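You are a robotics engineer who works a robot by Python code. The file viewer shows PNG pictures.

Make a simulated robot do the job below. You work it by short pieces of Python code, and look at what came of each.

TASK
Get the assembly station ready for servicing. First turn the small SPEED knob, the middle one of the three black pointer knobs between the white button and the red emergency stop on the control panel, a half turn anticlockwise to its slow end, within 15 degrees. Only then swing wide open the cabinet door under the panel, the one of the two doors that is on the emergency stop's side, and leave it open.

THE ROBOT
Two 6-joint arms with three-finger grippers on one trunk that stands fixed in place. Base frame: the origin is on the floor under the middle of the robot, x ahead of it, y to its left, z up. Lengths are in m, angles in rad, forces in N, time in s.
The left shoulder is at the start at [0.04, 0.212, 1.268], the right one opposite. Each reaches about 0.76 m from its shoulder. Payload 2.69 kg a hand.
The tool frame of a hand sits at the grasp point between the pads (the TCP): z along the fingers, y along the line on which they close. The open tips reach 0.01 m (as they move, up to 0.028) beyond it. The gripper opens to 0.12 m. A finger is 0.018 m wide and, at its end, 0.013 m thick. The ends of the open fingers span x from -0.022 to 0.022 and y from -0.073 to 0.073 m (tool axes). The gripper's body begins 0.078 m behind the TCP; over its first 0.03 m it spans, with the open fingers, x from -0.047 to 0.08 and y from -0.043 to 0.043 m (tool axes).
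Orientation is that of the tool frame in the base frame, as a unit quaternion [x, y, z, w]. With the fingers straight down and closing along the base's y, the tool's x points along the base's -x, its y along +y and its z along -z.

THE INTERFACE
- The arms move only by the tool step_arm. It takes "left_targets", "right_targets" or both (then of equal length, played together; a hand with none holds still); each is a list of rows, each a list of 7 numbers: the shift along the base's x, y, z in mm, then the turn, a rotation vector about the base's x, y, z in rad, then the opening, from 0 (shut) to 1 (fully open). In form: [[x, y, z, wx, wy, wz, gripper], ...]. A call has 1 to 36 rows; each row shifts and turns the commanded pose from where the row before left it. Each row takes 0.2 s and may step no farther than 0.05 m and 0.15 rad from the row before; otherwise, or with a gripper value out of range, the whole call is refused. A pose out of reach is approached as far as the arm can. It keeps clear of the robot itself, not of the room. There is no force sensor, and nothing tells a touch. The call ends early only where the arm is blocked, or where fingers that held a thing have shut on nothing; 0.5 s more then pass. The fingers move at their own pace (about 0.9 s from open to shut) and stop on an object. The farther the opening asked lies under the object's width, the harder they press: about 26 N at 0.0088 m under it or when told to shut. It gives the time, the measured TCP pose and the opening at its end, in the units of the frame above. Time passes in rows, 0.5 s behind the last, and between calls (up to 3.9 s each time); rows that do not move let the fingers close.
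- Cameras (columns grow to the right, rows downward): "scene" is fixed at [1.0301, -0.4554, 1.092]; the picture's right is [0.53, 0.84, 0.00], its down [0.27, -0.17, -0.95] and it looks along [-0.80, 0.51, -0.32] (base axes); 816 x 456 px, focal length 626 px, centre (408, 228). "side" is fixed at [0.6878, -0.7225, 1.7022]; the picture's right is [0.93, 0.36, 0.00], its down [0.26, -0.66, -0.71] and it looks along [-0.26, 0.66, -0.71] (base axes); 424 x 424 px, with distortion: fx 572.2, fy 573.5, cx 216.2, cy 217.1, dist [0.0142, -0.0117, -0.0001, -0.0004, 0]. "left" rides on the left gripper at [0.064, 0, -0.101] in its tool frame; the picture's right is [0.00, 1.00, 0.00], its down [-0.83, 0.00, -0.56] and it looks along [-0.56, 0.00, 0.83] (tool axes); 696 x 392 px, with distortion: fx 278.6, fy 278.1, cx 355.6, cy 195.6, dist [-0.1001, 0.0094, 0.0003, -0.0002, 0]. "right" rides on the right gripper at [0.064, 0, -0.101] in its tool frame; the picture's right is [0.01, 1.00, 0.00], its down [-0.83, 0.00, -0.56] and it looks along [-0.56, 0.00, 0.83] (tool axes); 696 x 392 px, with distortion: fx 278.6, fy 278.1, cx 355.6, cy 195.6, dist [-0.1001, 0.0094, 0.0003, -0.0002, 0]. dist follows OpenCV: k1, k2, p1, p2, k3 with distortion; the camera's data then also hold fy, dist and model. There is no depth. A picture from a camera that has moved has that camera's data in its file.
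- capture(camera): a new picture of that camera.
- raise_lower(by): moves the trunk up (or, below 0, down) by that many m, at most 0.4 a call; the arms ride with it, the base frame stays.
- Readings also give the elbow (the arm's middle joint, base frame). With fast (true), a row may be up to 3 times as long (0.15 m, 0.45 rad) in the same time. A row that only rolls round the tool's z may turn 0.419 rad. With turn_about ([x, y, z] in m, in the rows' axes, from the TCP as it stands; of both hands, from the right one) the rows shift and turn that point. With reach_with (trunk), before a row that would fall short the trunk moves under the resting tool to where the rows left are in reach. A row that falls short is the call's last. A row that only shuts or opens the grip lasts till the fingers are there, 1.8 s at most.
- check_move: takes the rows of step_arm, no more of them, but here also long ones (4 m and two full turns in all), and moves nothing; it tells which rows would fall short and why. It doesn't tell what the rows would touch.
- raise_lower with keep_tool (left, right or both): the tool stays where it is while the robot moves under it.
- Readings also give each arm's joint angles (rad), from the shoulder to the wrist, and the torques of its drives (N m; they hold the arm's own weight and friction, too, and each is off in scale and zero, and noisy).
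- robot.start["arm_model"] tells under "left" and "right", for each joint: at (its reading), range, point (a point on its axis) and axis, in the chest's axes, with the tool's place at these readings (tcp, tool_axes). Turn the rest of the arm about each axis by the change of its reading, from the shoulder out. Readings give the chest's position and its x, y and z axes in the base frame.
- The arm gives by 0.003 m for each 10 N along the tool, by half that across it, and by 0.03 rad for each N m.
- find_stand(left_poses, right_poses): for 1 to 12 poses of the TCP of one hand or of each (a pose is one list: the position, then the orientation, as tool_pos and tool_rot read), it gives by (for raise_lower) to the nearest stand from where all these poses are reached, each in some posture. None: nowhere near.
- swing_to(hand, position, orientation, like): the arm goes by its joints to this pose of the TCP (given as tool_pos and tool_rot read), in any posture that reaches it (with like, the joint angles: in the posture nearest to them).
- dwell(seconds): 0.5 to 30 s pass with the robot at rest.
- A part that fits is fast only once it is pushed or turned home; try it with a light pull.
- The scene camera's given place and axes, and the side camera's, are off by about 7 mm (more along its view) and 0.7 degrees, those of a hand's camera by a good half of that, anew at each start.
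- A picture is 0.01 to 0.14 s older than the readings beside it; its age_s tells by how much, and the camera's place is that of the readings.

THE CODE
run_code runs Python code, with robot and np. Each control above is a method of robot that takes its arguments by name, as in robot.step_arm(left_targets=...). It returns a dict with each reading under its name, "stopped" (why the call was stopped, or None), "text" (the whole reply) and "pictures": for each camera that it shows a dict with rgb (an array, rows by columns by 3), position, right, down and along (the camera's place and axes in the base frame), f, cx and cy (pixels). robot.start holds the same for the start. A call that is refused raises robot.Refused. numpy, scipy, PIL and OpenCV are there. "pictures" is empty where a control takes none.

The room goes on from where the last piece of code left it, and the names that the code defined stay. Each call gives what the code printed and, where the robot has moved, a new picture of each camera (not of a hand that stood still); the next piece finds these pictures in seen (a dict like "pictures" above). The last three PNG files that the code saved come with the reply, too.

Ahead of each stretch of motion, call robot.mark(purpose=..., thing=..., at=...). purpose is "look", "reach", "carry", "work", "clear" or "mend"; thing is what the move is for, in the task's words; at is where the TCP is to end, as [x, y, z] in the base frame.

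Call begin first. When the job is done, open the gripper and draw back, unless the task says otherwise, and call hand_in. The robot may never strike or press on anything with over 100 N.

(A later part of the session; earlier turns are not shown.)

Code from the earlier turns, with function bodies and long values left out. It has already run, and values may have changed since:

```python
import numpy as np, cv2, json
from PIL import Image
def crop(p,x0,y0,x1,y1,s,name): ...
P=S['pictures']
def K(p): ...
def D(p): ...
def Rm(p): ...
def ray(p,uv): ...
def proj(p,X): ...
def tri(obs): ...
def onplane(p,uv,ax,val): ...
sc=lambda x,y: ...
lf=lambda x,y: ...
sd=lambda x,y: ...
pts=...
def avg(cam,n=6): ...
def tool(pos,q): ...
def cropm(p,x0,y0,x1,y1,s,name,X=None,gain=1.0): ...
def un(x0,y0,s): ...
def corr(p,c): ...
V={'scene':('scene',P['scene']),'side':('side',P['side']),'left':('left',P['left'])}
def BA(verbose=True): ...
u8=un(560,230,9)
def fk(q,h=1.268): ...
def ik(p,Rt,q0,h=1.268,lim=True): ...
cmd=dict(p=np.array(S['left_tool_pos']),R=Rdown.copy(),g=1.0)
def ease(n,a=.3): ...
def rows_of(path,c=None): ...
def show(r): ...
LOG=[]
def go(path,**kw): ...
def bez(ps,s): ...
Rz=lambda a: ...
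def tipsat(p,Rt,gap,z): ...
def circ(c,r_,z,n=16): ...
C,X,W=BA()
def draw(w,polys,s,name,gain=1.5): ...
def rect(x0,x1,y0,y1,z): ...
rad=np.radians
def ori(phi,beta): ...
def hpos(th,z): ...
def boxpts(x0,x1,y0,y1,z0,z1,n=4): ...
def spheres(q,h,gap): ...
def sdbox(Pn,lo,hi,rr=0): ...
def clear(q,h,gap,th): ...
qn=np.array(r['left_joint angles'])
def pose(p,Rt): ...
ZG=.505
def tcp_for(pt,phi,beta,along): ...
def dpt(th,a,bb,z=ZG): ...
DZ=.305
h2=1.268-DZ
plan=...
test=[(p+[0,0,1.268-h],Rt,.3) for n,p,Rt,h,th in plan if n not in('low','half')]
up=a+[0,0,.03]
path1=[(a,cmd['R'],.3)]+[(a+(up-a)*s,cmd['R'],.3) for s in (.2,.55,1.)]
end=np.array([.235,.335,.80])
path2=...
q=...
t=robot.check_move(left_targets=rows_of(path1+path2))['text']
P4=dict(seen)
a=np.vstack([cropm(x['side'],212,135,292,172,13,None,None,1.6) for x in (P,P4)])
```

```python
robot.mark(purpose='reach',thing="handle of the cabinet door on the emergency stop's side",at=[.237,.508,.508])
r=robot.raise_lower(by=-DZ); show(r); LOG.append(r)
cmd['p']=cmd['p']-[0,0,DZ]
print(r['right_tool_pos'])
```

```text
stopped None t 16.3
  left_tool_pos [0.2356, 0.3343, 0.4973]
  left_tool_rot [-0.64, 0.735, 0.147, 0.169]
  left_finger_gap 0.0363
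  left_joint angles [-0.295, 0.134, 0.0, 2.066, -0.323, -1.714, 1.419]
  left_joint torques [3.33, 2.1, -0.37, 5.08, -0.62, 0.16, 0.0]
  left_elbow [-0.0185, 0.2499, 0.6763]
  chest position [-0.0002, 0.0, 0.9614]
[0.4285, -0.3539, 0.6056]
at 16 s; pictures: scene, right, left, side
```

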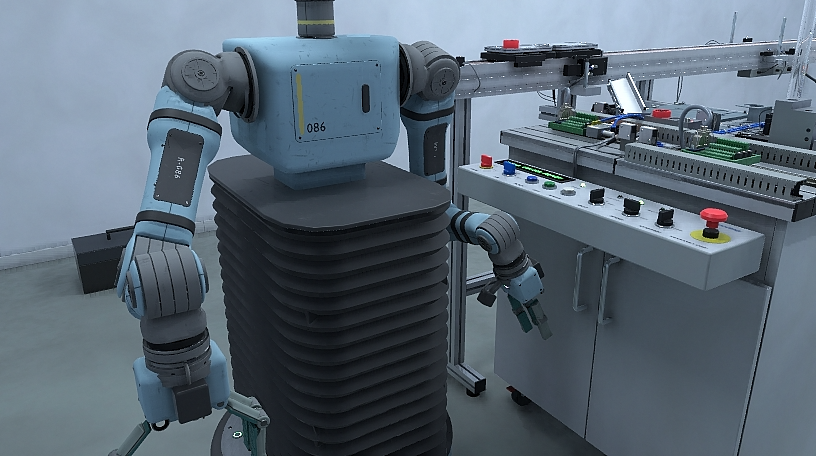

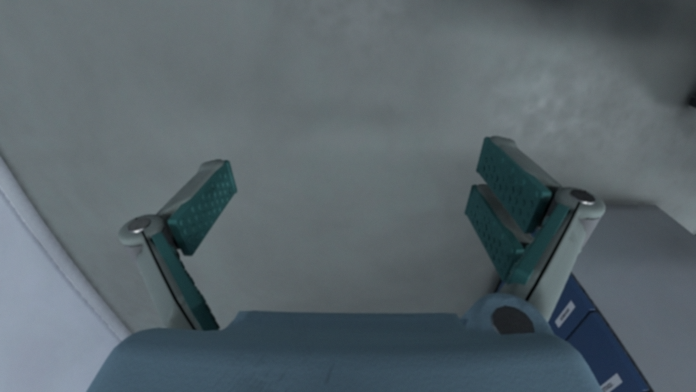

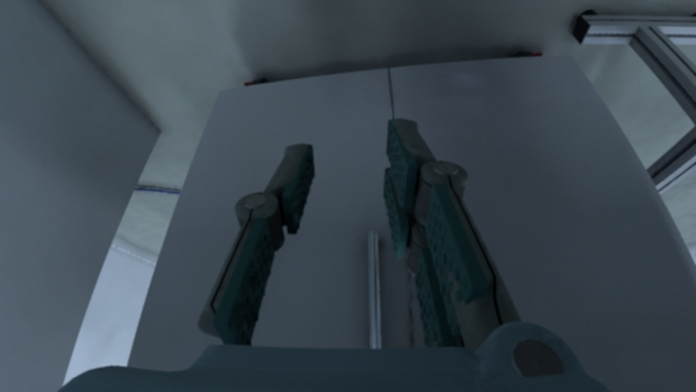

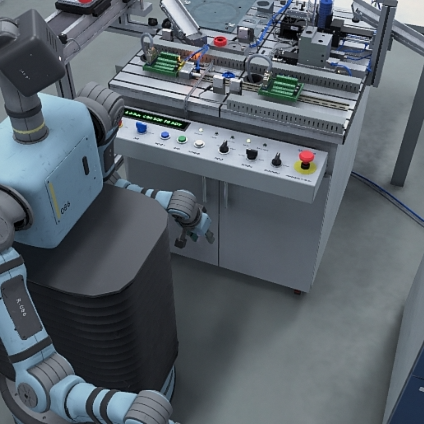

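```python
P5=dict(seen); h2=.9625
Wl=corr(P5['left'],C['left'])
cropm(Wl,340,215,420,355,7,'a.png',np.array([[.238,.519,z] for z in(.437,.47,.5,.55)]),2.2)
cropm(Wl,200,40,600,120,4,'b.png',np.array([[.204,.551,.105],[.541,.551,.105],[-.132,.551,.105]]),2.2)
cropm(corr(P4['left'],C['left']),60,130,260,260,6,'c.png',np.array([X['corner front top'],X['yellow'],X['corner front bot']]),1.5);
```

```text
at 16 s; pictures: a.png, b.png, c.png
```

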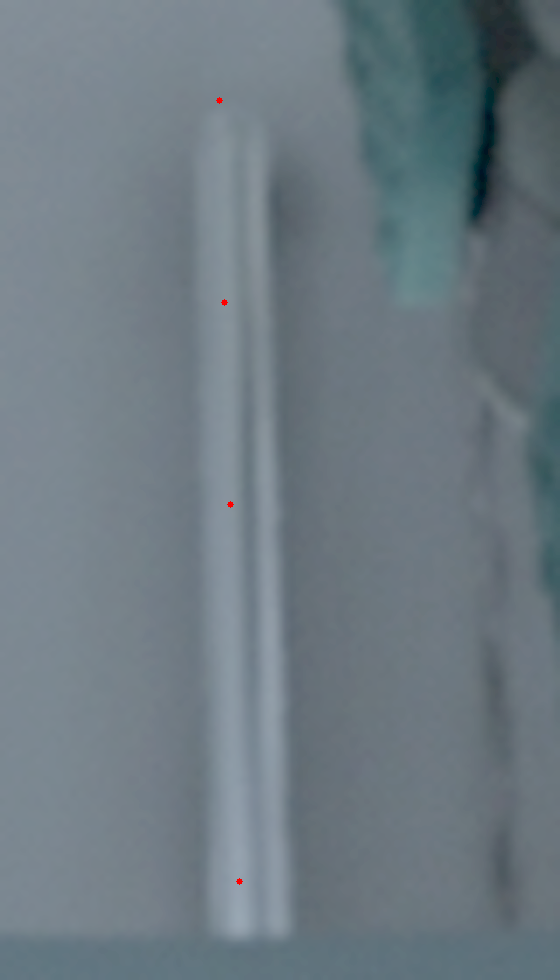

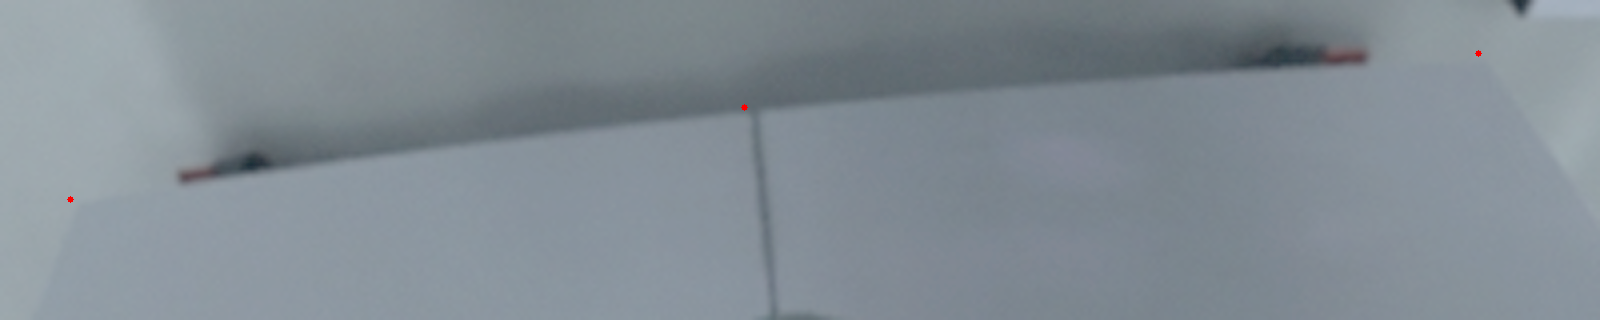

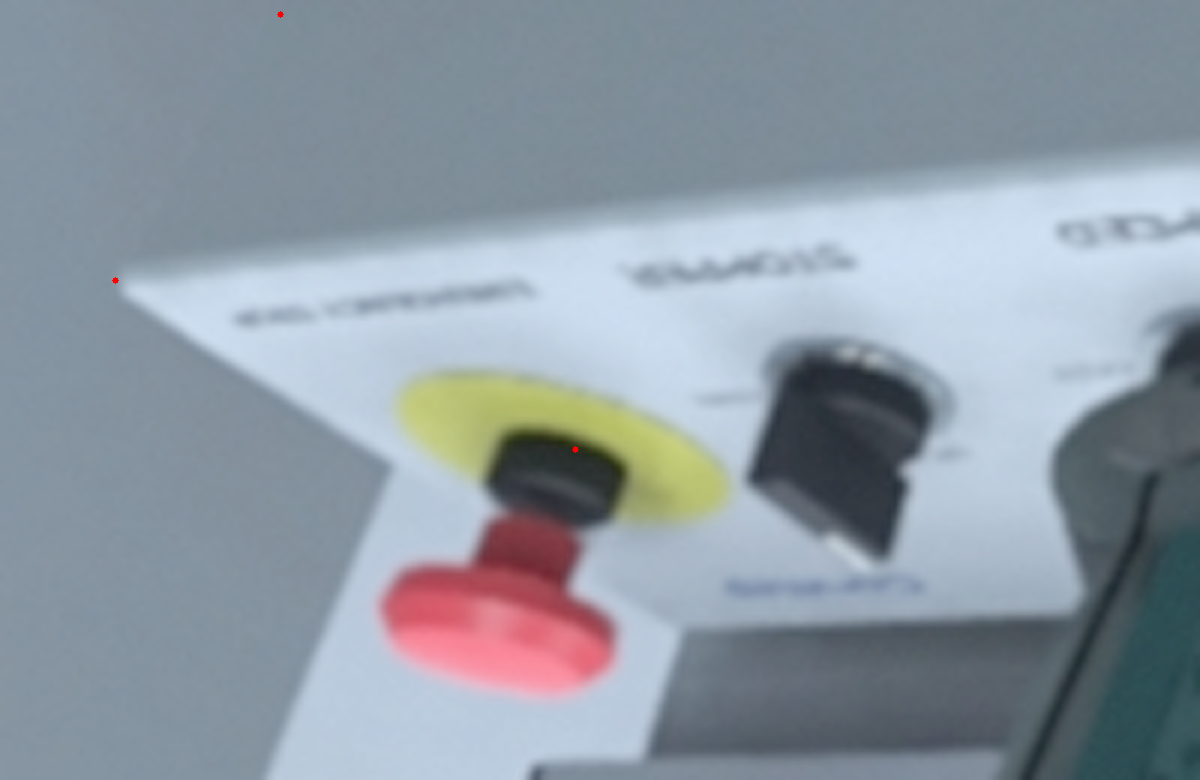

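```python
V['l4']=('left',P4['left']);V['l5']=('left',P5['left'])
ua=un(340,215,7);ub=un(200,40,4);uc=un(60,130,6);ud=un(330,20,8)
pts['split bot']['l5']=ub(755,110)
pts['hinge bot']=dict(l5=ub(77,203),side=sd(757,771)+(1.,))
pts['left bot']=dict(l5=ub(1488,60),scene=sc(133,726))
pts['handleR bot']=dict(scene=u8(364,836),side=sd(424,430)+(1.5,),l5=ua(230,120)+(1.5,))
pts['corner front top']['l4']=uc(112,281)
pts['yellow']['l4']=uc(570,449)+(1.2,)
pts['nest led']['l4']=(314.5,218.5)
pts['green btn']['l4']=(486,181.5,1.5);pts['blue btn']['l4']=(544,177.5,1.5)
C,X,W=BA()
def vline(obs):
    A=[];b_=[]
    for w,uv in obs:
        o,d=ray(w,uv);n=np.array([-d[1],d[0]]);n/=np.linalg.norm(n);A.append(n);b_.append(n@o[:2])
    x=np.linalg.lstsq(np.array(A),np.array(b_),rcond=None)[0]; return x,np.array(A)@x-b_
print('bar',vline([(W['l5'],ua(237,302)),(W['l5'],ua(251,900)),(W['scene'],u8(407,400)),(W['scene'],u8(369,770)),(W['l4'],ud(303,560))]))
print('split',vline([(W['l5'],ua(506,880)),(W['l5'],ub(772,300)),(W['scene'],u8(400,215)),(W['scene'],u8(322,970)),(W['l4'],ud(477,550))]))
print('bar dia',onplane(W['l5'],ua(209,900),1,.52)-onplane(W['l5'],ua(292,900),1,.52))
```

```text
cost 23.10888962032307 120 [ 0.0009 -0.0009]
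scene [ 0.0038  0.0062  0.0098  0.0163  0.0076 -0.0062]
side [-0.0013 -0.0002  0.0033 -0.0057 -0.0015  0.0021]
left [ 0.004  -0.001   0.0004  0.0054 -0.0045  0.0049]
estop top [0.4799 0.4653 0.7624] [0.0009 0.0008 0.0015] [[0.1, 0.1], [0.1, -0.6], [-0.1, 0.2], [-0.1, 2.0]]
yellow [0.4804 0.4658 0.7219] [0.0009 0.0009 0.0015] [[-0.0, 0.2], [-0.2, 0.2], [-0.1, -0.1], [0.6, 0.3]]
speed base [0.3342 0.4505 0.7251] [0.0005 0.0004 0.0015] [[-0.5, 0.5], [1.1, 0.1], [-0.0, 0.5], [-0.5, 0.2]]
stopper base [0.4039 0.4506 0.7248] [0.0008 0.0009 0.0015] [[-0.4, 0.1], [0.2, 0.5], [-0.4, -0.0]]
belt base [0.2561 0.4493 0.7254] [0.0007 0.0008 0.0016] [[0.1, 0.2], [0.0, -0.2], [0.4, 0.3]]
nest led [0.3041 0.515  0.7259] [0.0005 0.0006 0.0014] [[-0.5, 0.2], [0.2, 0.2], [0.4, 0.2], [0.1, -0.3], [-0.4, -0.3]]
corner front top [0.5234 0.4009 0.7213] [0.0009 0.0008 0.0014] [[0.5, -0.6], [-1.2, 0.2], [-0.2, -0.2], [0.7, -0.5], [0.2, 0.1]]
corner back top [0.5209 0.5491 0.7217] [0.0017 0.003  0.0017] [[0.1, -0.2], [-0.1, 0.2]]
corner front bot [0.5232 0.4038 0.6593] [0.0022 0.004  0.0028] [[-0.1, 0.0], [0.1, -0.1]]
white btn [0.1809 0.4504 0.729 ] [0.0025 0.0031 0.0019] [[0.1, -0.2], [-0.1, 0.1]]
green btn [0.1282 0.452  0.7297] [0.0018 0.0027 0.0018] [[0.5, 0.4], [0.0, -0.3], [0.7, -1.2]]
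blue btn [0.0751 0.4532 0.7293] [0.0022 0.0029 0.0019] [[0.4, 0.1], [-0.1, -0.1], [0.4, -0.8]]
led1 [0.1598 0.5144 0.7256] [0.0024 0.003  0.0017] [[-0.2, 0.2], [0.2, -0.3]]
handleR bot [0.2366 0.5204 0.4395] [0.0015 0.0029 0.0022] [[0.1, -0.2], [-0.5, 0.1], [-0.2, -0.5]]
handleL bot [0.1637 0.522  0.4373] [0.004  0.0053 0.0044] [[0.0, -0.0], [-0.0, 0.0]]
split bot [0.1993 0.5556 0.1017] [0.0015 0.0031 0.0039] [[-0.0, 0.1], [-0.4, -0.1], [-0.2, 0.1]]
door top hinge [0.5367 0.5665 0.6279] [0.0024 0.0051 0.0031] [[-0.1, 0.1], [0.2, -0.1]]
led end [0.3518 0.5151 0.7254] [0.0007 0.0007 0.0016] [[0.1, 0.2], [0.1, -0.2], [-0.1, -0.2]]
led cap [0.2565 0.5145 0.7251] [0.0007 0.0011 0.0016] [[-0.2, -0.1], [0.4, -0.6]]
tip [0.3504 0.4506 0.7494] [0.0007 0.0004 0.0017] [[-0.4, 0.2], [0.2, -0.2], [-0.1, -0.6]]
mark in [0.3375 0.4505 0.7503] [0.0009 0.0004 0.0022] [[0.0, 0.2], [-0.0, -0.1]]
tail [0.3205 0.4509 0.7487] [0.0007 0.0004 0.0021] [[-0.0, -0.0], [0.3, -0.0]]
hinge bot [0.5419 0.5574 0.1005] [0.0035 0.0041 0.0056] [[0.0, 0.0], [-0.0, 0.0]]
left bot [-0.1439  0.5596  0.098 ] [0.0089 0.008  0.0103] [[-0.1, 0.1], [-0.3, 0.0]]
bar (array([0.2367, 0.519 ]), array([-0.0006, -0.0003, -0.0002,  0.0002,  0.0009]))
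split (array([0.2015, 0.5527]), array([-0.0002, -0.001 , -0.0002,  0.0002,  0.0012]))
bar dia [ 0.011   0.     -0.0001]
at 16 s; pictures: none, as the robot has not moved
```

```python
HB=np.array([.2367,.519,0]); HG=np.array([.538,.557,0]); AL=.010
gp,gR=tcp_for(hpos(0,ZG),82,15,AL)
a=cmd['p'].copy()
def sm(x): x=np.clip(x,0,1); return x*x*(3-2*x)
path=[(bez([a,[.229,.40,.497],gp-.05*gR[:,2],gp],s),ori(82,64+(15-64)*min(1,s/.88)),.3) for s in ease(12,.3)]
q=np.array(r['left_joint angles'])
for p,Rt,g in path:
    q,e=ik(p,Rt,q,h2); print(p.round(3),q.round(2),round(e,4),clear(q,h2,.036,0))
t=robot.check_move(left_targets=rows_of(path))['text'];print(t)
if t.startswith('every'):
    r=go(path)
```

```text
[0.235 0.338 0.495] [-0.3   0.13  0.    2.05 -0.34 -1.69  1.42] 0.0 {'panel': (0.059, 'body'), 'table': (0.176, 'fing'), 'col': (0.012, 'upper'), 'door': (0.176, 'fing')}
[0.234 0.348 0.496] [-0.31  0.13  0.    2.04 -0.39 -1.67  1.42] 0.0 {'panel': (0.055, 'body'), 'table': (0.166, 'fing'), 'col': (0.013, 'upper'), 'door': (0.166, 'fing')}
[0.233 0.364 0.497] [-0.32  0.13  0.    2.01 -0.47 -1.62  1.44] 0.0 {'panel': (0.051, 'body'), 'table': (0.149, 'fing'), 'col': (0.013, 'upper'), 'door': (0.149, 'fing')}
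[0.231 0.386 0.5  ] [-0.33  0.14  0.    1.97 -0.58 -1.56  1.46] 0.0 {'panel': (0.045, 'body'), 'table': (0.126, 'fing'), 'col': (0.014, 'upper'), 'door': (0.126, 'fing')}
[0.231 0.408 0.504] [-0.34  0.15  0.    1.92 -0.68 -1.51  1.51] 0.0 {'panel': (0.039, 'body'), 'table': (0.104, 'fing'), 'col': (0.015, 'upper'), 'door': (0.104, 'fing')}
[0.23  0.429 0.507] [-0.34  0.16  0.    1.85 -0.79 -1.45  1.57] 0.0 {'panel': (0.036, 'body'), 'table': (0.082, 'fing'), 'col': (0.017, 'upper'), 'door': (0.082, 'fing')}
[0.231 0.45  0.51 ] [-0.33  0.17  0.    1.76 -0.91 -1.4   1.65] 0.0 {'panel': (0.037, 'body'), 'table': (0.062, 'fing'), 'col': (0.019, 'upper'), 'door': (0.062, 'fing')}
[0.232 0.469 0.511] [-0.31  0.19  0.    1.64 -1.02 -1.37  1.75] 0.0 {'panel': (0.041, 'body'), 'table': (0.043, 'fing'), 'col': (0.022, 'upper'), 'door': (0.043, 'fing')}
[0.233 0.487 0.511] [-0.28  0.2   0.    1.51 -1.14 -1.34  1.86] 0.0 {'panel': (0.05, 'body'), 'table': (0.026, 'fing'), 'col': (0.023, 'upper'), 'door': (0.026, 'fing')}
[0.234 0.5   0.51 ] [-0.26  0.22  0.    1.46 -1.15 -1.32  1.9 ] 0.0 {'panel': (0.051, 'body'), 'table': (0.015, 'fing'), 'col': (0.027, 'upper'), 'door': (0.014, 'fing')}
[0.235 0.507 0.508] [-0.26  0.24  0.    1.44 -1.14 -1.32  1.91] 0.0 {'panel': (0.051, 'body'), 'table': (0.009, 'fing'), 'col': (0.03, 'upper'), 'door': (0.007, 'fing')}
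[0.235 0.509 0.508] [-0.25  0.25  0.    1.43 -1.13 -1.31  1.91] 0.0 {'panel': (0.051, 'body'), 'table': (0.007, 'fing'), 'col': (0.031, 'upper'), 'door': (0.005, 'fing')}
every row is in reach
stopped None t 18.9
  left_tool_pos [0.2352, 0.5085, 0.5099]
  left_tool_rot [-0.52, 0.598, 0.4, 0.46]
  left_finger_gap 0.0363
  left_joint angles [-0.26, 0.246, 0.0, 1.44, -1.131, -1.316, 1.909]
  left_joint torques [3.53, 5.18, -0.43, 4.54, -1.23, -0.46, -0.11]
  left_elbow [-0.0054, 0.2814, 0.679]
  chest position [0.0009, 0.0001, 0.9615]
at 19 s; pictures: scene, left, side
```

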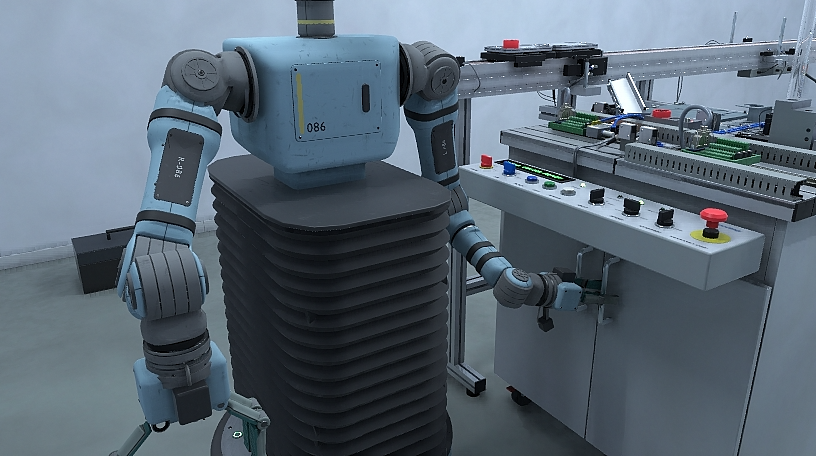

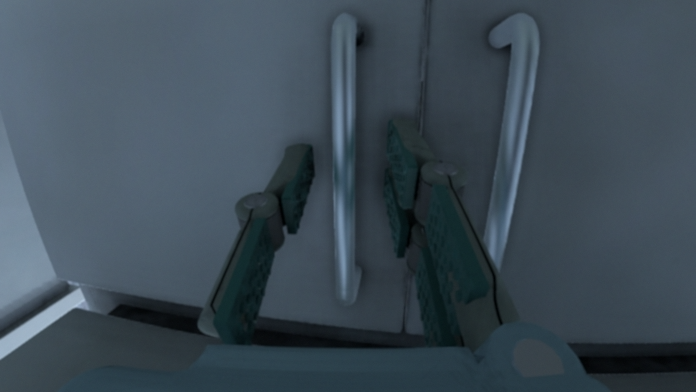

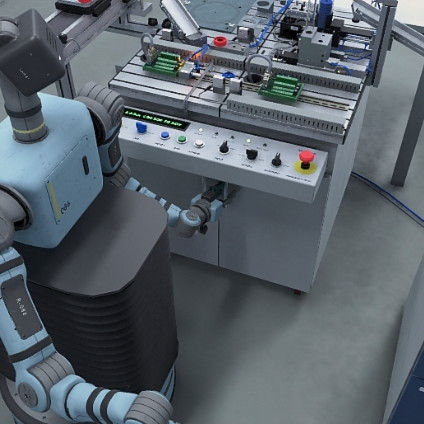

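```python
P6=dict(seen); Wl=corr(P6['left'],C['left'])
p6,R6=tool(r['left_tool_pos'],r['left_tool_rot'])
bar=vline([(Wl,(344.3,70)),(Wl,(344.7,200)),(Wl,(345.3,280)),(W['scene'],u8(407,400)),(W['scene'],u8(369,770))]);print(bar)
print('other',vline([(Wl,(523,70)),(Wl,(502,210)),(W['scene'],u8(172,300)),(W['scene'],u8(138,660)),(W['l4'],ud(678,530))]))
print('split',vline([(Wl,(428,10)),(Wl,(405.5,320)),(W['scene'],u8(400,215)),(W['scene'],u8(322,970))]))
print('bar in tool',R6.T@(np.r_[bar[0],.507]-p6))
cropm(Wl,0,230,160,350,6,'a.png',np.array([[.541,.5527,.632]]),2.2)
cropm(Wl,260,0,560,340,3,'b.png',np.array([[*bar[0],z] for z in (.44,.5,.57)]),2.2)
cropm(P6['scene'],540,245,640,335,10,'c.png',None,1.8);
```

```text
(array([0.2361, 0.5198]), array([-0.0004,  0.0001,  0.0003, -0.0002,  0.0002]))
other (array([0.1649, 0.518 ]), array([-0.0007, -0.0011,  0.0005,  0.0002,  0.0012]))
split (array([0.1993, 0.5554]), array([-0.0001,  0.0001, -0.0002,  0.0002]))
bar in tool [-0.0001  0.0007  0.0117]
at 19 s; pictures: a.png, b.png, c.png
```

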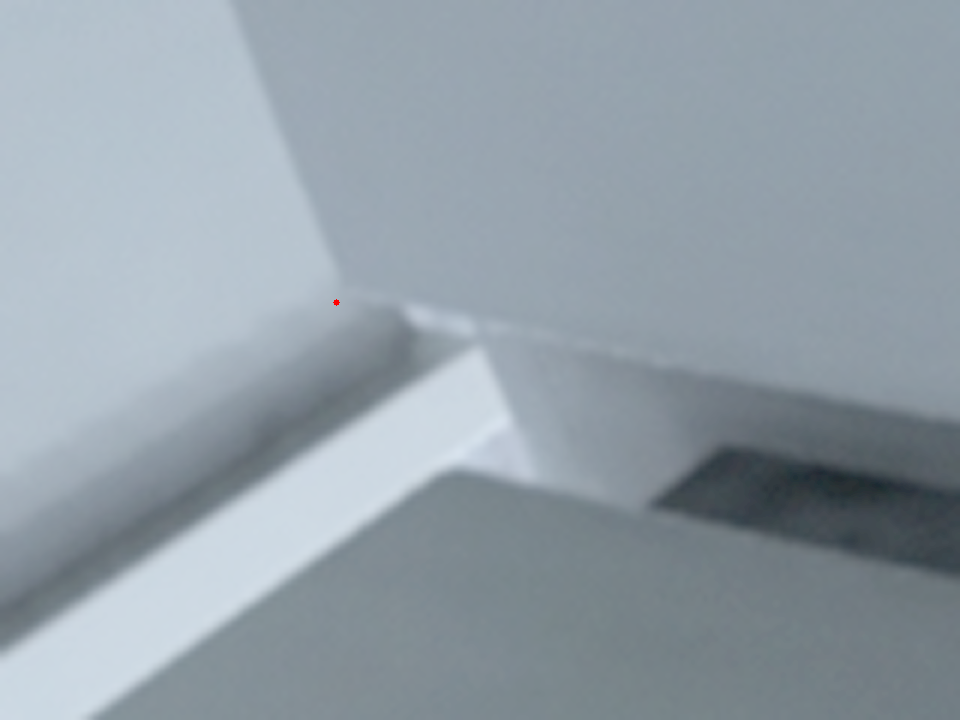

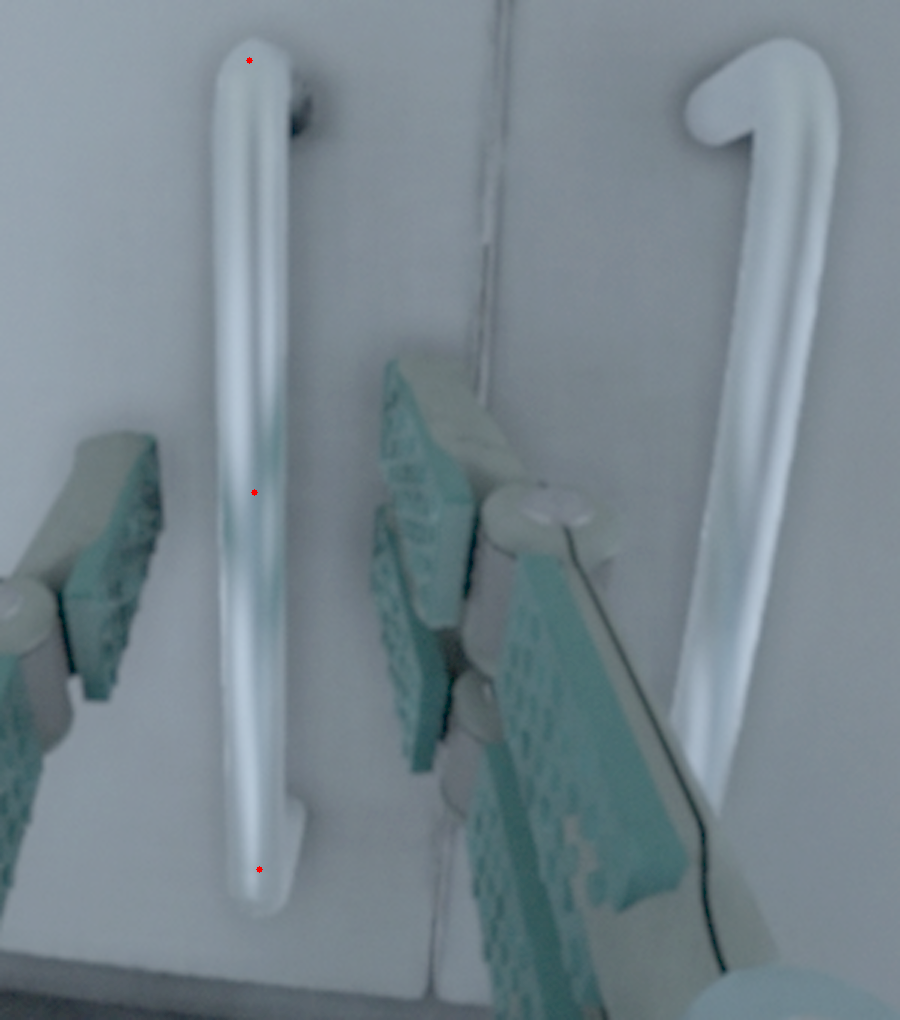

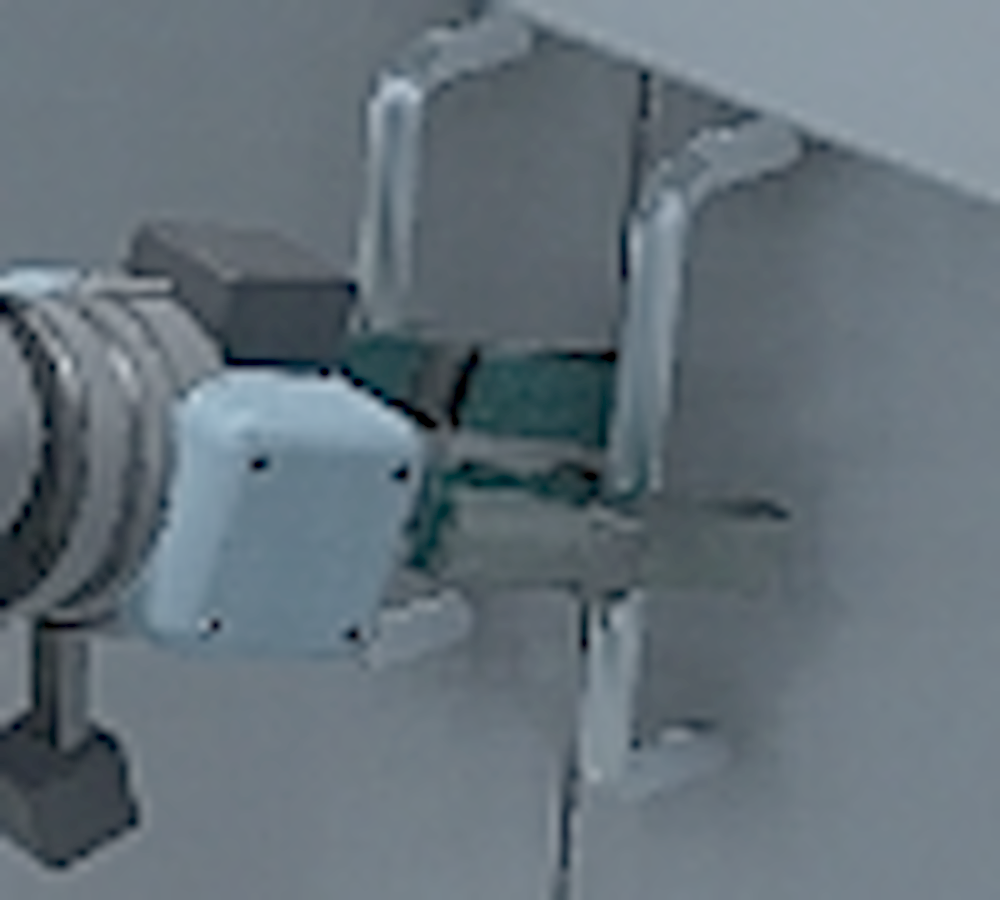

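```python
HB=np.array([.2385,.521,0]); HG=np.array([.538,.560,0])
gp,gR=tcp_for(hpos(0,ZG),82,15,AL)
grip=[(gp,gR,.2),(gp,gR,0.)]
pull=[(*tcp_for(hpos(20*s,ZG),82-25*s**2,15,AL),0.) for s in ease(11,.35)]
t=robot.check_move(left_targets=rows_of(grip+pull))['text'];print(t)
if t.startswith('every'):
    robot.mark(purpose='work',thing="cabinet door on the emergency stop's side",at=pull[-1][0].tolist())
    r=go(grip+pull); print(cmd['p'])
```

```text
every row is in reach
stopped None t 22.0
  left_tool_pos [0.2648, 0.412, 0.5089]
  left_tool_rot [-0.38, 0.695, 0.292, 0.536]
  left_finger_gap 0.0091
  left_joint angles [-0.438, 0.068, 0.0, 1.6, -1.47, -0.951, 1.895]
  left_joint torques [0.46, 1.9, -0.42, 5.33, -1.04, -0.3, -0.08]
  left_elbow [-0.0583, 0.2342, 0.6864]
  chest position [0.001, 0.0001, 0.9615]
[0.2646 0.4128 0.5076]
at 22 s; pictures: scene, left, side
```

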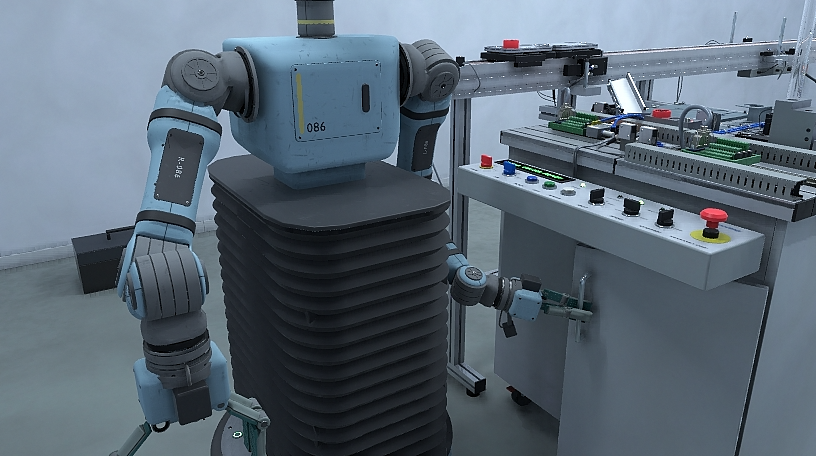

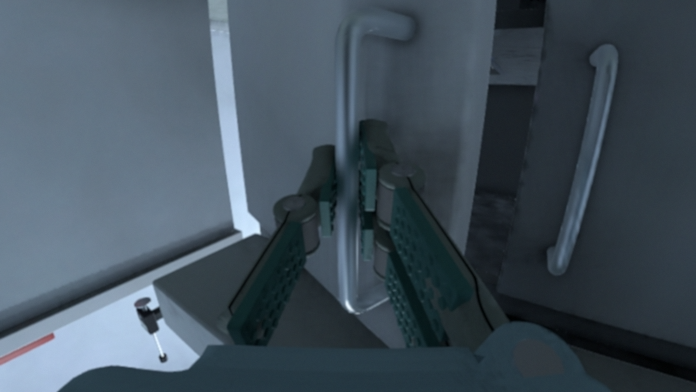

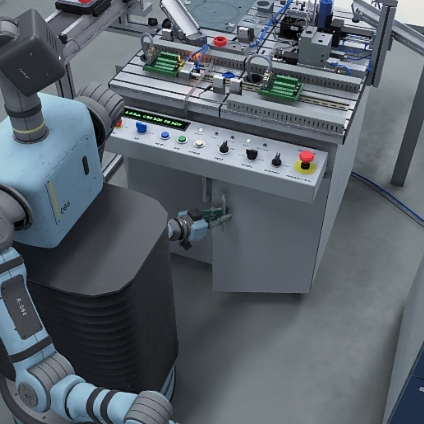

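```python
P7=dict(seen); Wl=corr(P7['left'],C['left']);Ws=corr(P7['scene'],C['scene']);Wd=corr(P7['side'],C['side'])
def doorpolys(th,A=.338,f=-.005,k=.011):
    return [[dpt(th,a_,bb,z) for a_,z in((A,.102),(A,.63),(-.003,.63),(-.003,.102),(A,.102))] for bb in (f,k)]+[[hpos(th,.44),hpos(th,.575)]]
E=np.array([dpt(20,.338,bb,z) for bb in(-.005,.011) for z in (.44,.47,.5,.53,.63)]+[hpos(20,z) for z in (.44,.47,.575)])
cropm(Wl,300,0,640,340,3,'a.png',E,2.2)
cropm(Ws,530,230,630,350,8,'b.png',E,1.8)
draw(Wd,doorpolys(20),3,'c.png')
```

```text
at 22 s; pictures: a.png, b.png, c.png
```

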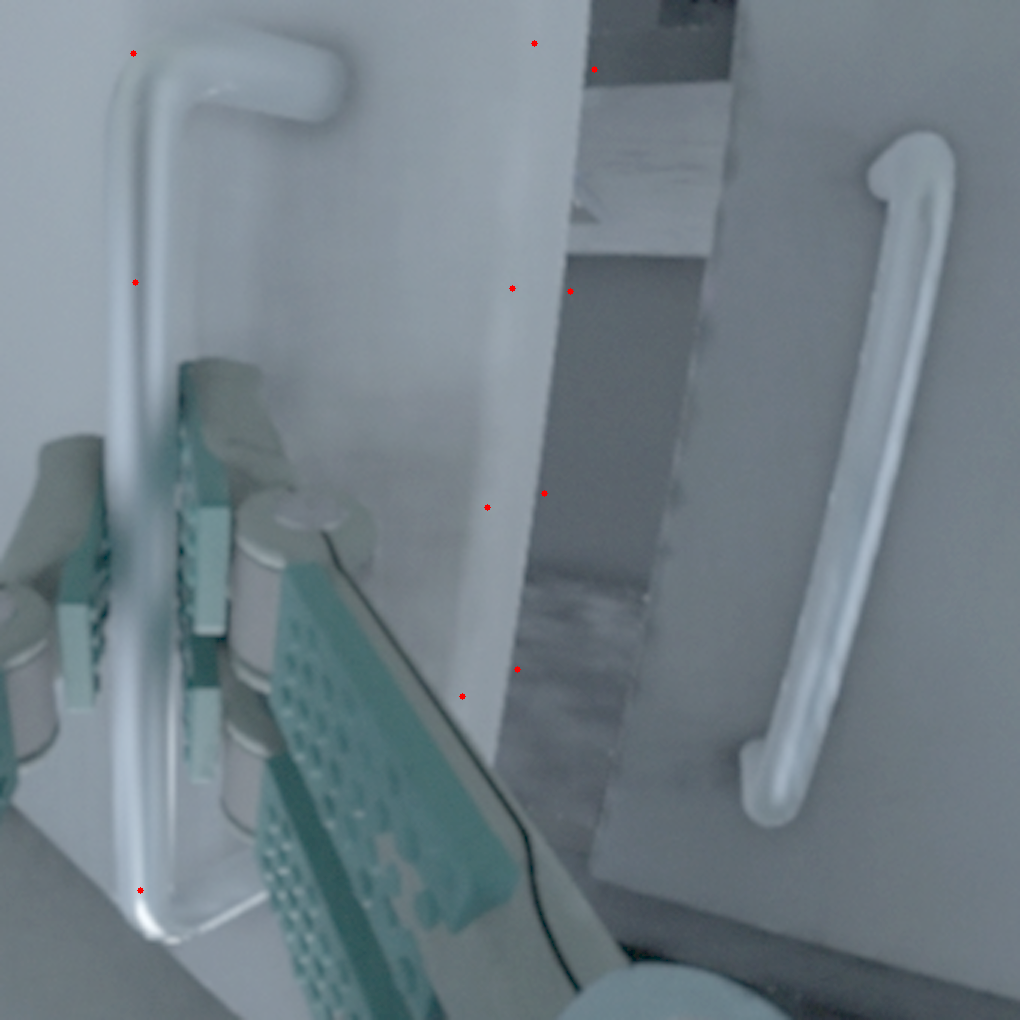

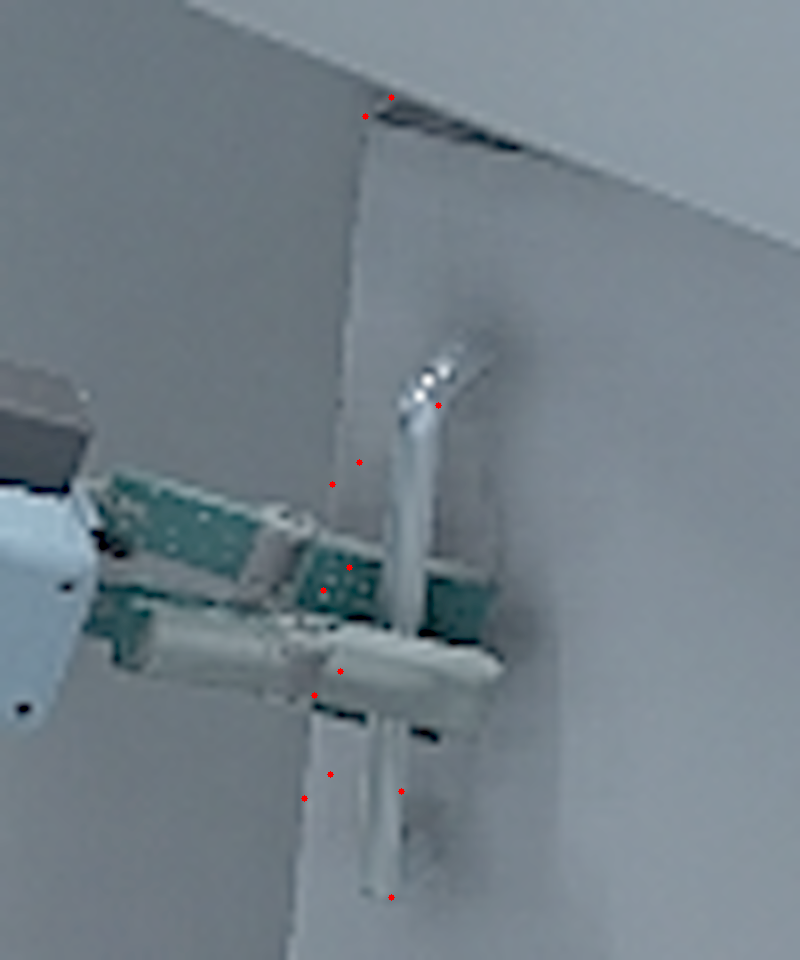

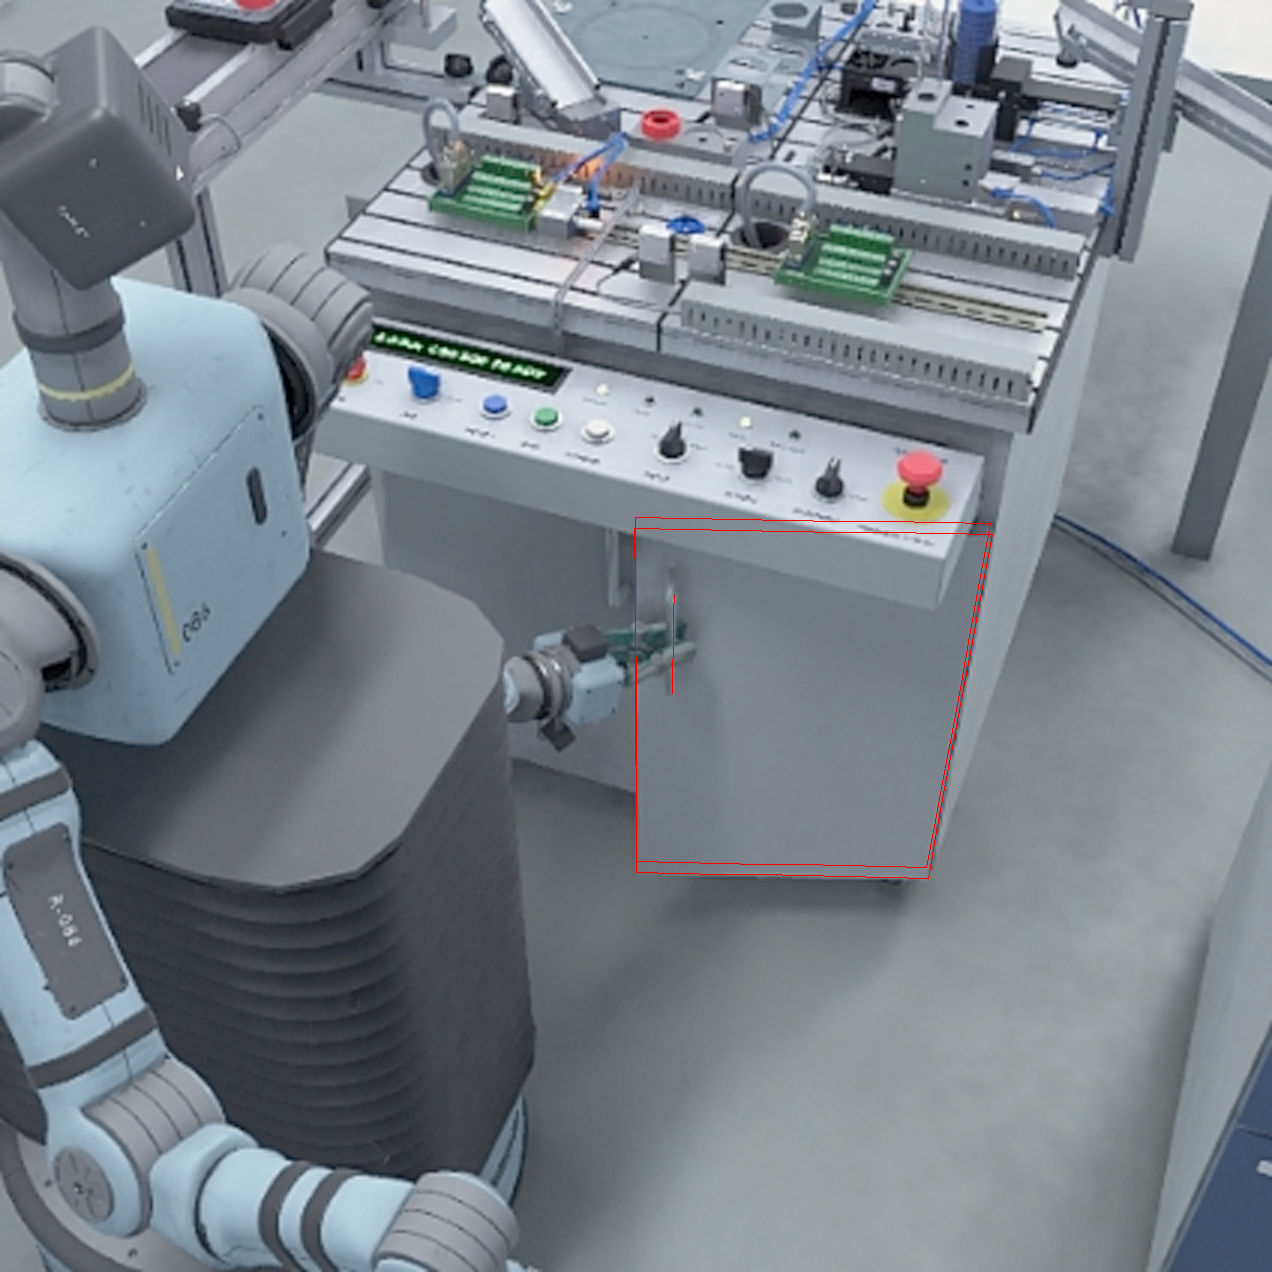

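```python
from scipy.interpolate import CubicSpline,PchipInterpolator
def fpts(gap):
    g=gap/2
    return np.vstack([boxpts(-.022,.022,g,g+.013,-.02,.027,7),boxpts(-.009,.009,-g-.013,-g,-.02,.027,7),
        boxpts(-.024,.024,g,g+.02,-.03,-.014,4),boxpts(-.011,.011,-g-.02,-g,-.03,-.014,4),
        boxpts(-.024,.024,0,.03,-.078,-.04,4),boxpts(-.011,.011,-.03,0,-.078,-.04,4)])
def fclear(p,Rt,gap,th):
    F=p+fpts(gap)@Rt.T; L=(F-HG)@Rz(rad(th))
    return np.array([sdbox(L,[-.338,-.005,.1],[.003,.011,.63]).min(),np.linalg.norm((F-hpos(th,0))[:,:2],axis=1).min()-.0055,
        np.linalg.norm(F[:,:2]-[.165,.519],axis=1).min()-.0055,.554-F[:,1].max()])
TH=20.5
tip0=cmd['p']+.027*cmd['R'][:,2]; z0=cmd['R'][:,2]
wp=[(tip0,57,15),(tip0-.020*z0,54,19),(tip0-.040*z0+[-.002,.002,-.003],50,23),(dpt(TH,.358,-.045,.505),49,25),(dpt(TH,.366,-.005,.503),50,25),(dpt(TH,.350,.032,.502),50,25),(dpt(TH,.317,.054,.50),50,25)]
Wp=np.array([[*a,f,b_] for a,f,b_ in wp]); d=np.r_[0,np.cumsum(np.linalg.norm(np.diff(Wp[:,:3],axis=0),axis=1))]
sp=CubicSpline(d/d[-1],Wp,bc_type='natural'); print(d)
path=[(cmd['p'].copy(),cmd['R'],.17)]
for s in ease(12,.25):
    w=sp(s); path.append((*tcp_for(w[:3],w[3],w[4],.027),.17 if s*d[-1]<.05 else 0.))
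q=np.array(r['left_joint angles'])
for i,(p,Rt,g) in enumerate(path):
    q,e=ik(p,Rt,q,h2); c=clear(q,h2,.01,TH); print(p.round(3),g,q.round(2),round(e,4),c['panel'],c['col'],fclear(p,Rt,.12*path[max(0,i-1)][2],TH))
print(robot.check_move(left_targets=rows_of(path))['text'])
```

```text
[0.     0.02   0.0391 0.0784 0.1192 0.1595 0.1992]
[0.265 0.413 0.508] 0.17 [-0.44  0.07  0.    1.59 -1.47 -0.95  1.9 ] 0.0 (0.068, 'body') (0.002, 'upper') [-0.0004  0.0024  0.1127  0.1019]
[0.263 0.41  0.509] 0.17 [-0.45  0.07  0.    1.62 -1.45 -0.94  1.87] 0.0 (0.066, 'body') (0.001, 'upper') [0.0016 0.0024 0.113  0.1047]
[0.256 0.401 0.513] 0.17 [-0.5   0.06  0.    1.7  -1.4  -0.91  1.8 ] 0.0 (0.061, 'body') (-0.0, 'upper') [0.0074 0.0024 0.1141 0.1126]
[0.244 0.389 0.518] 0.17 [-0.59  0.07  0.    1.83 -1.29 -0.85  1.69] 0.0 (0.054, 'body') (0.001, 'upper') [0.0157 0.0086 0.1162 0.1248]
[0.224 0.376 0.519] 0.0 [-0.68  0.06  0.    1.91 -1.25 -0.8   1.65] 0.0 (0.054, 'body') (0.0, 'upper') [0.0208 0.0283 0.115  0.137 ]
[0.203 0.374 0.516] 0.0 [-0.74  0.05  0.    1.91 -1.3  -0.79  1.71] 0.0 (0.056, 'body') (-0.001, 'upper') [0.0302 0.0445 0.1164 0.1461]
[0.188 0.388 0.515] 0.0 [-0.78  0.1   0.    1.91 -1.3  -0.81  1.78] 0.0 (0.051, 'body') (0.011, 'upper') [0.0261 0.052  0.0973 0.1316]
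[0.181 0.412 0.514] 0.0 [-0.8   0.19  0.    1.89 -1.25 -0.84  1.84] 0.0 (0.039, 'body') (0.031, 'upper') [0.0189 0.0572 0.0727 0.1083]
[0.18  0.434 0.514] 0.0 [-0.8   0.28  0.    1.87 -1.19 -0.86  1.88] 0.0 (0.028, 'body') (0.05, 'upper') [0.0107 0.0642 0.0514 0.0855]
[0.186 0.455 0.513] 0.0 [-0.79  0.36  0.    1.85 -1.13 -0.87  1.91] 0.0 (0.027, 'body') (0.063, 'upper') [0.0128 0.0698 0.0391 0.0652]
[0.197 0.47  0.512] 0.0 [-0.76  0.41  0.    1.82 -1.08 -0.87  1.91] 0.0 (0.017, 'upper') (0.07, 'upper') [0.011  0.0664 0.0357 0.0502]
[0.204 0.478 0.512] 0.0 [-0.74  0.44  0.    1.8  -1.05 -0.87  1.91] 0.0 (0.009, 'upper') (0.073, 'upper') [0.0072 0.061  0.0317 0.0417]
[0.206 0.481 0.511] 0.0 [-0.73  0.45  0.    1.79 -1.04 -0.87  1.91] 0.0 (0.007, 'upper') (0.074, 'upper') [0.0071 0.0593 0.0311 0.039 ]
every row is in reach
at 22 s; pictures: scene, side
```

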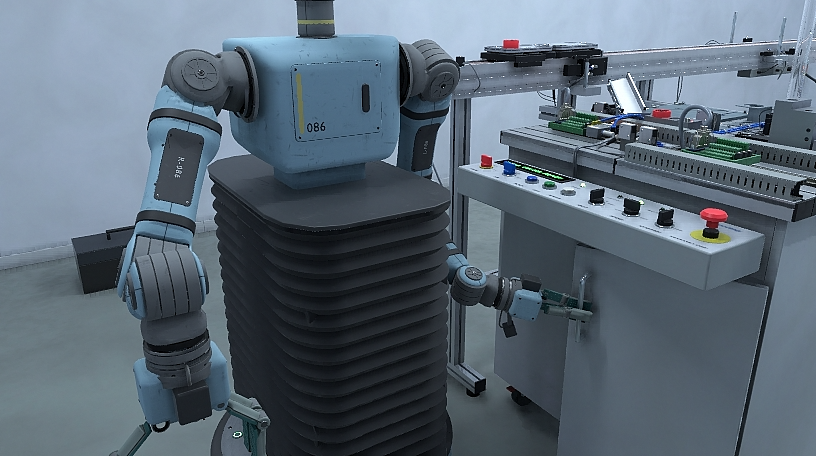

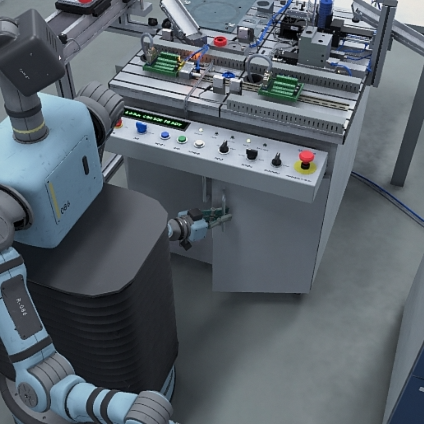

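```python
wp=[(tip0,57,15),(tip0-.020*z0,54,18),(tip0-.039*z0+[-.002,.002,-.003],50,22),(dpt(TH,.356,-.042,.503),49,23),(dpt(TH,.366,-.005,.498),52,22),(dpt(TH,.353,.030,.493),56,22),(dpt(TH,.323,.054,.49),59,22)]
Wp=np.array([[*a,f,b_] for a,f,b_ in wp]); d=np.r_[0,np.cumsum(np.linalg.norm(np.diff(Wp[:,:3],axis=0),axis=1))]
sp=CubicSpline(d/d[-1],Wp,bc_type='natural')
path=[(cmd['p'].copy(),cmd['R'],.17)]
for s in ease(12,.25):
    w=sp(s); path.append((*tcp_for(w[:3],w[3],w[4],.027),.17 if s*d[-1]<.05 else 0.))
q=np.array(r['left_joint angles']); ok=True
for i,(p,Rt,g) in enumerate(path):
    q,e=ik(p,Rt,q,h2); c=clear(q,h2,.01,TH); fc=fclear(p,Rt,.12*path[max(0,i-1)][2],TH); print(p.round(3),g,q.round(2),round(e,4),c['panel'],c['col'],fc)
    ok&=c['panel'][0]>.02 and (i<3 or fc.min()>.003)
t=robot.check_move(left_targets=rows_of(path))['text'];print(t,ok)
if ok and t.startswith('every'):
    robot.mark(purpose='reach',thing="inner edge of the cabinet door",at=path[-1][0].tolist())
    r=go(path); print(cmd['p'])
```

```text
[0.265 0.413 0.508] 0.17 [-0.44  0.07  0.    1.59 -1.47 -0.95  1.9 ] 0.0 (0.068, 'body') (0.002, 'upper') [-0.0004  0.0024  0.1127  0.1019]
[0.263 0.41  0.509] 0.17 [-0.45  0.07  0.    1.62 -1.46 -0.94  1.88] 0.0 (0.067, 'body') (0.001, 'upper') [0.0016 0.0024 0.113  0.1046]
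[0.257 0.402 0.512] 0.17 [-0.5   0.06  0.    1.68 -1.43 -0.91  1.83] 0.0 (0.063, 'body') (-0.001, 'upper') [0.0072 0.0025 0.1141 0.1125]
[0.245 0.389 0.517] 0.17 [-0.59  0.06  0.    1.81 -1.33 -0.85  1.73] 0.0 (0.056, 'body') (0.0, 'upper') [0.0153 0.0079 0.1161 0.1242]
[0.226 0.379 0.517] 0.0 [-0.68  0.06  0.    1.88 -1.3  -0.8   1.69] 0.0 (0.055, 'body') (0.001, 'upper') [0.0194 0.0264 0.114  0.135 ]
[0.205 0.377 0.514] 0.0 [-0.73  0.05  0.    1.87 -1.38 -0.79  1.79] 0.0 (0.06, 'body') (-0.001, 'upper') [0.0272 0.0421 0.1147 0.1435]
[0.189 0.389 0.511] 0.0 [-0.75  0.08  0.    1.84 -1.41 -0.82  1.88] 0.0 (0.059, 'body') (0.006, 'upper') [0.0252 0.0506 0.0968 0.131 ]
[0.181 0.41  0.508] 0.0 [-0.75  0.14  0.    1.81 -1.38 -0.86  1.93] 0.0 (0.054, 'body') (0.018, 'upper') [0.0194 0.0572 0.0741 0.1102]
[0.18  0.43  0.505] 0.0 [-0.73  0.19  0.    1.78 -1.31 -0.9   1.95] 0.0 (0.049, 'body') (0.029, 'upper') [0.0121 0.0644 0.0533 0.0889]
[0.186 0.45  0.502] 0.0 [-0.7   0.25  0.    1.75 -1.24 -0.94  1.94] 0.0 (0.044, 'body') (0.039, 'upper') [0.0126 0.0694 0.0387 0.0692]
[0.195 0.465 0.501] 0.0 [-0.66  0.28  0.    1.73 -1.18 -0.96  1.93] 0.0 (0.044, 'body') (0.045, 'upper') [0.0116 0.0628 0.0356 0.0542]
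[0.201 0.473 0.5  ] 0.0 [-0.63  0.31  0.    1.71 -1.15 -0.97  1.92] 0.0 (0.041, 'upper') (0.048, 'upper') [0.0049 0.0566 0.0364 0.0456]
[0.204 0.476 0.5  ] 0.0 [-0.62  0.31  0.    1.7  -1.14 -0.97  1.92] 0.0 (0.039, 'upper') (0.049, 'upper') [0.0043 0.0548 0.0355 0.0428]
every row is in reach True
stopped None t 25.2
  left_tool_pos [0.2013, 0.4751, 0.5011]
  left_tool_rot [-0.409, 0.722, 0.273, 0.487]
  left_finger_gap 0.0
  left_joint angles [-0.627, 0.312, 0.0, 1.71, -1.134, -0.97, 1.923]
  left_joint torques [-0.91, 3.54, -0.52, 4.84, -1.01, -0.52, -0.08]
  left_elbow [-0.1019, 0.3014, 0.7205]
  chest position [0.001, 0.0001, 0.9615]
[0.2037 0.476  0.5001]
at 25 s; pictures: scene, left, side
```

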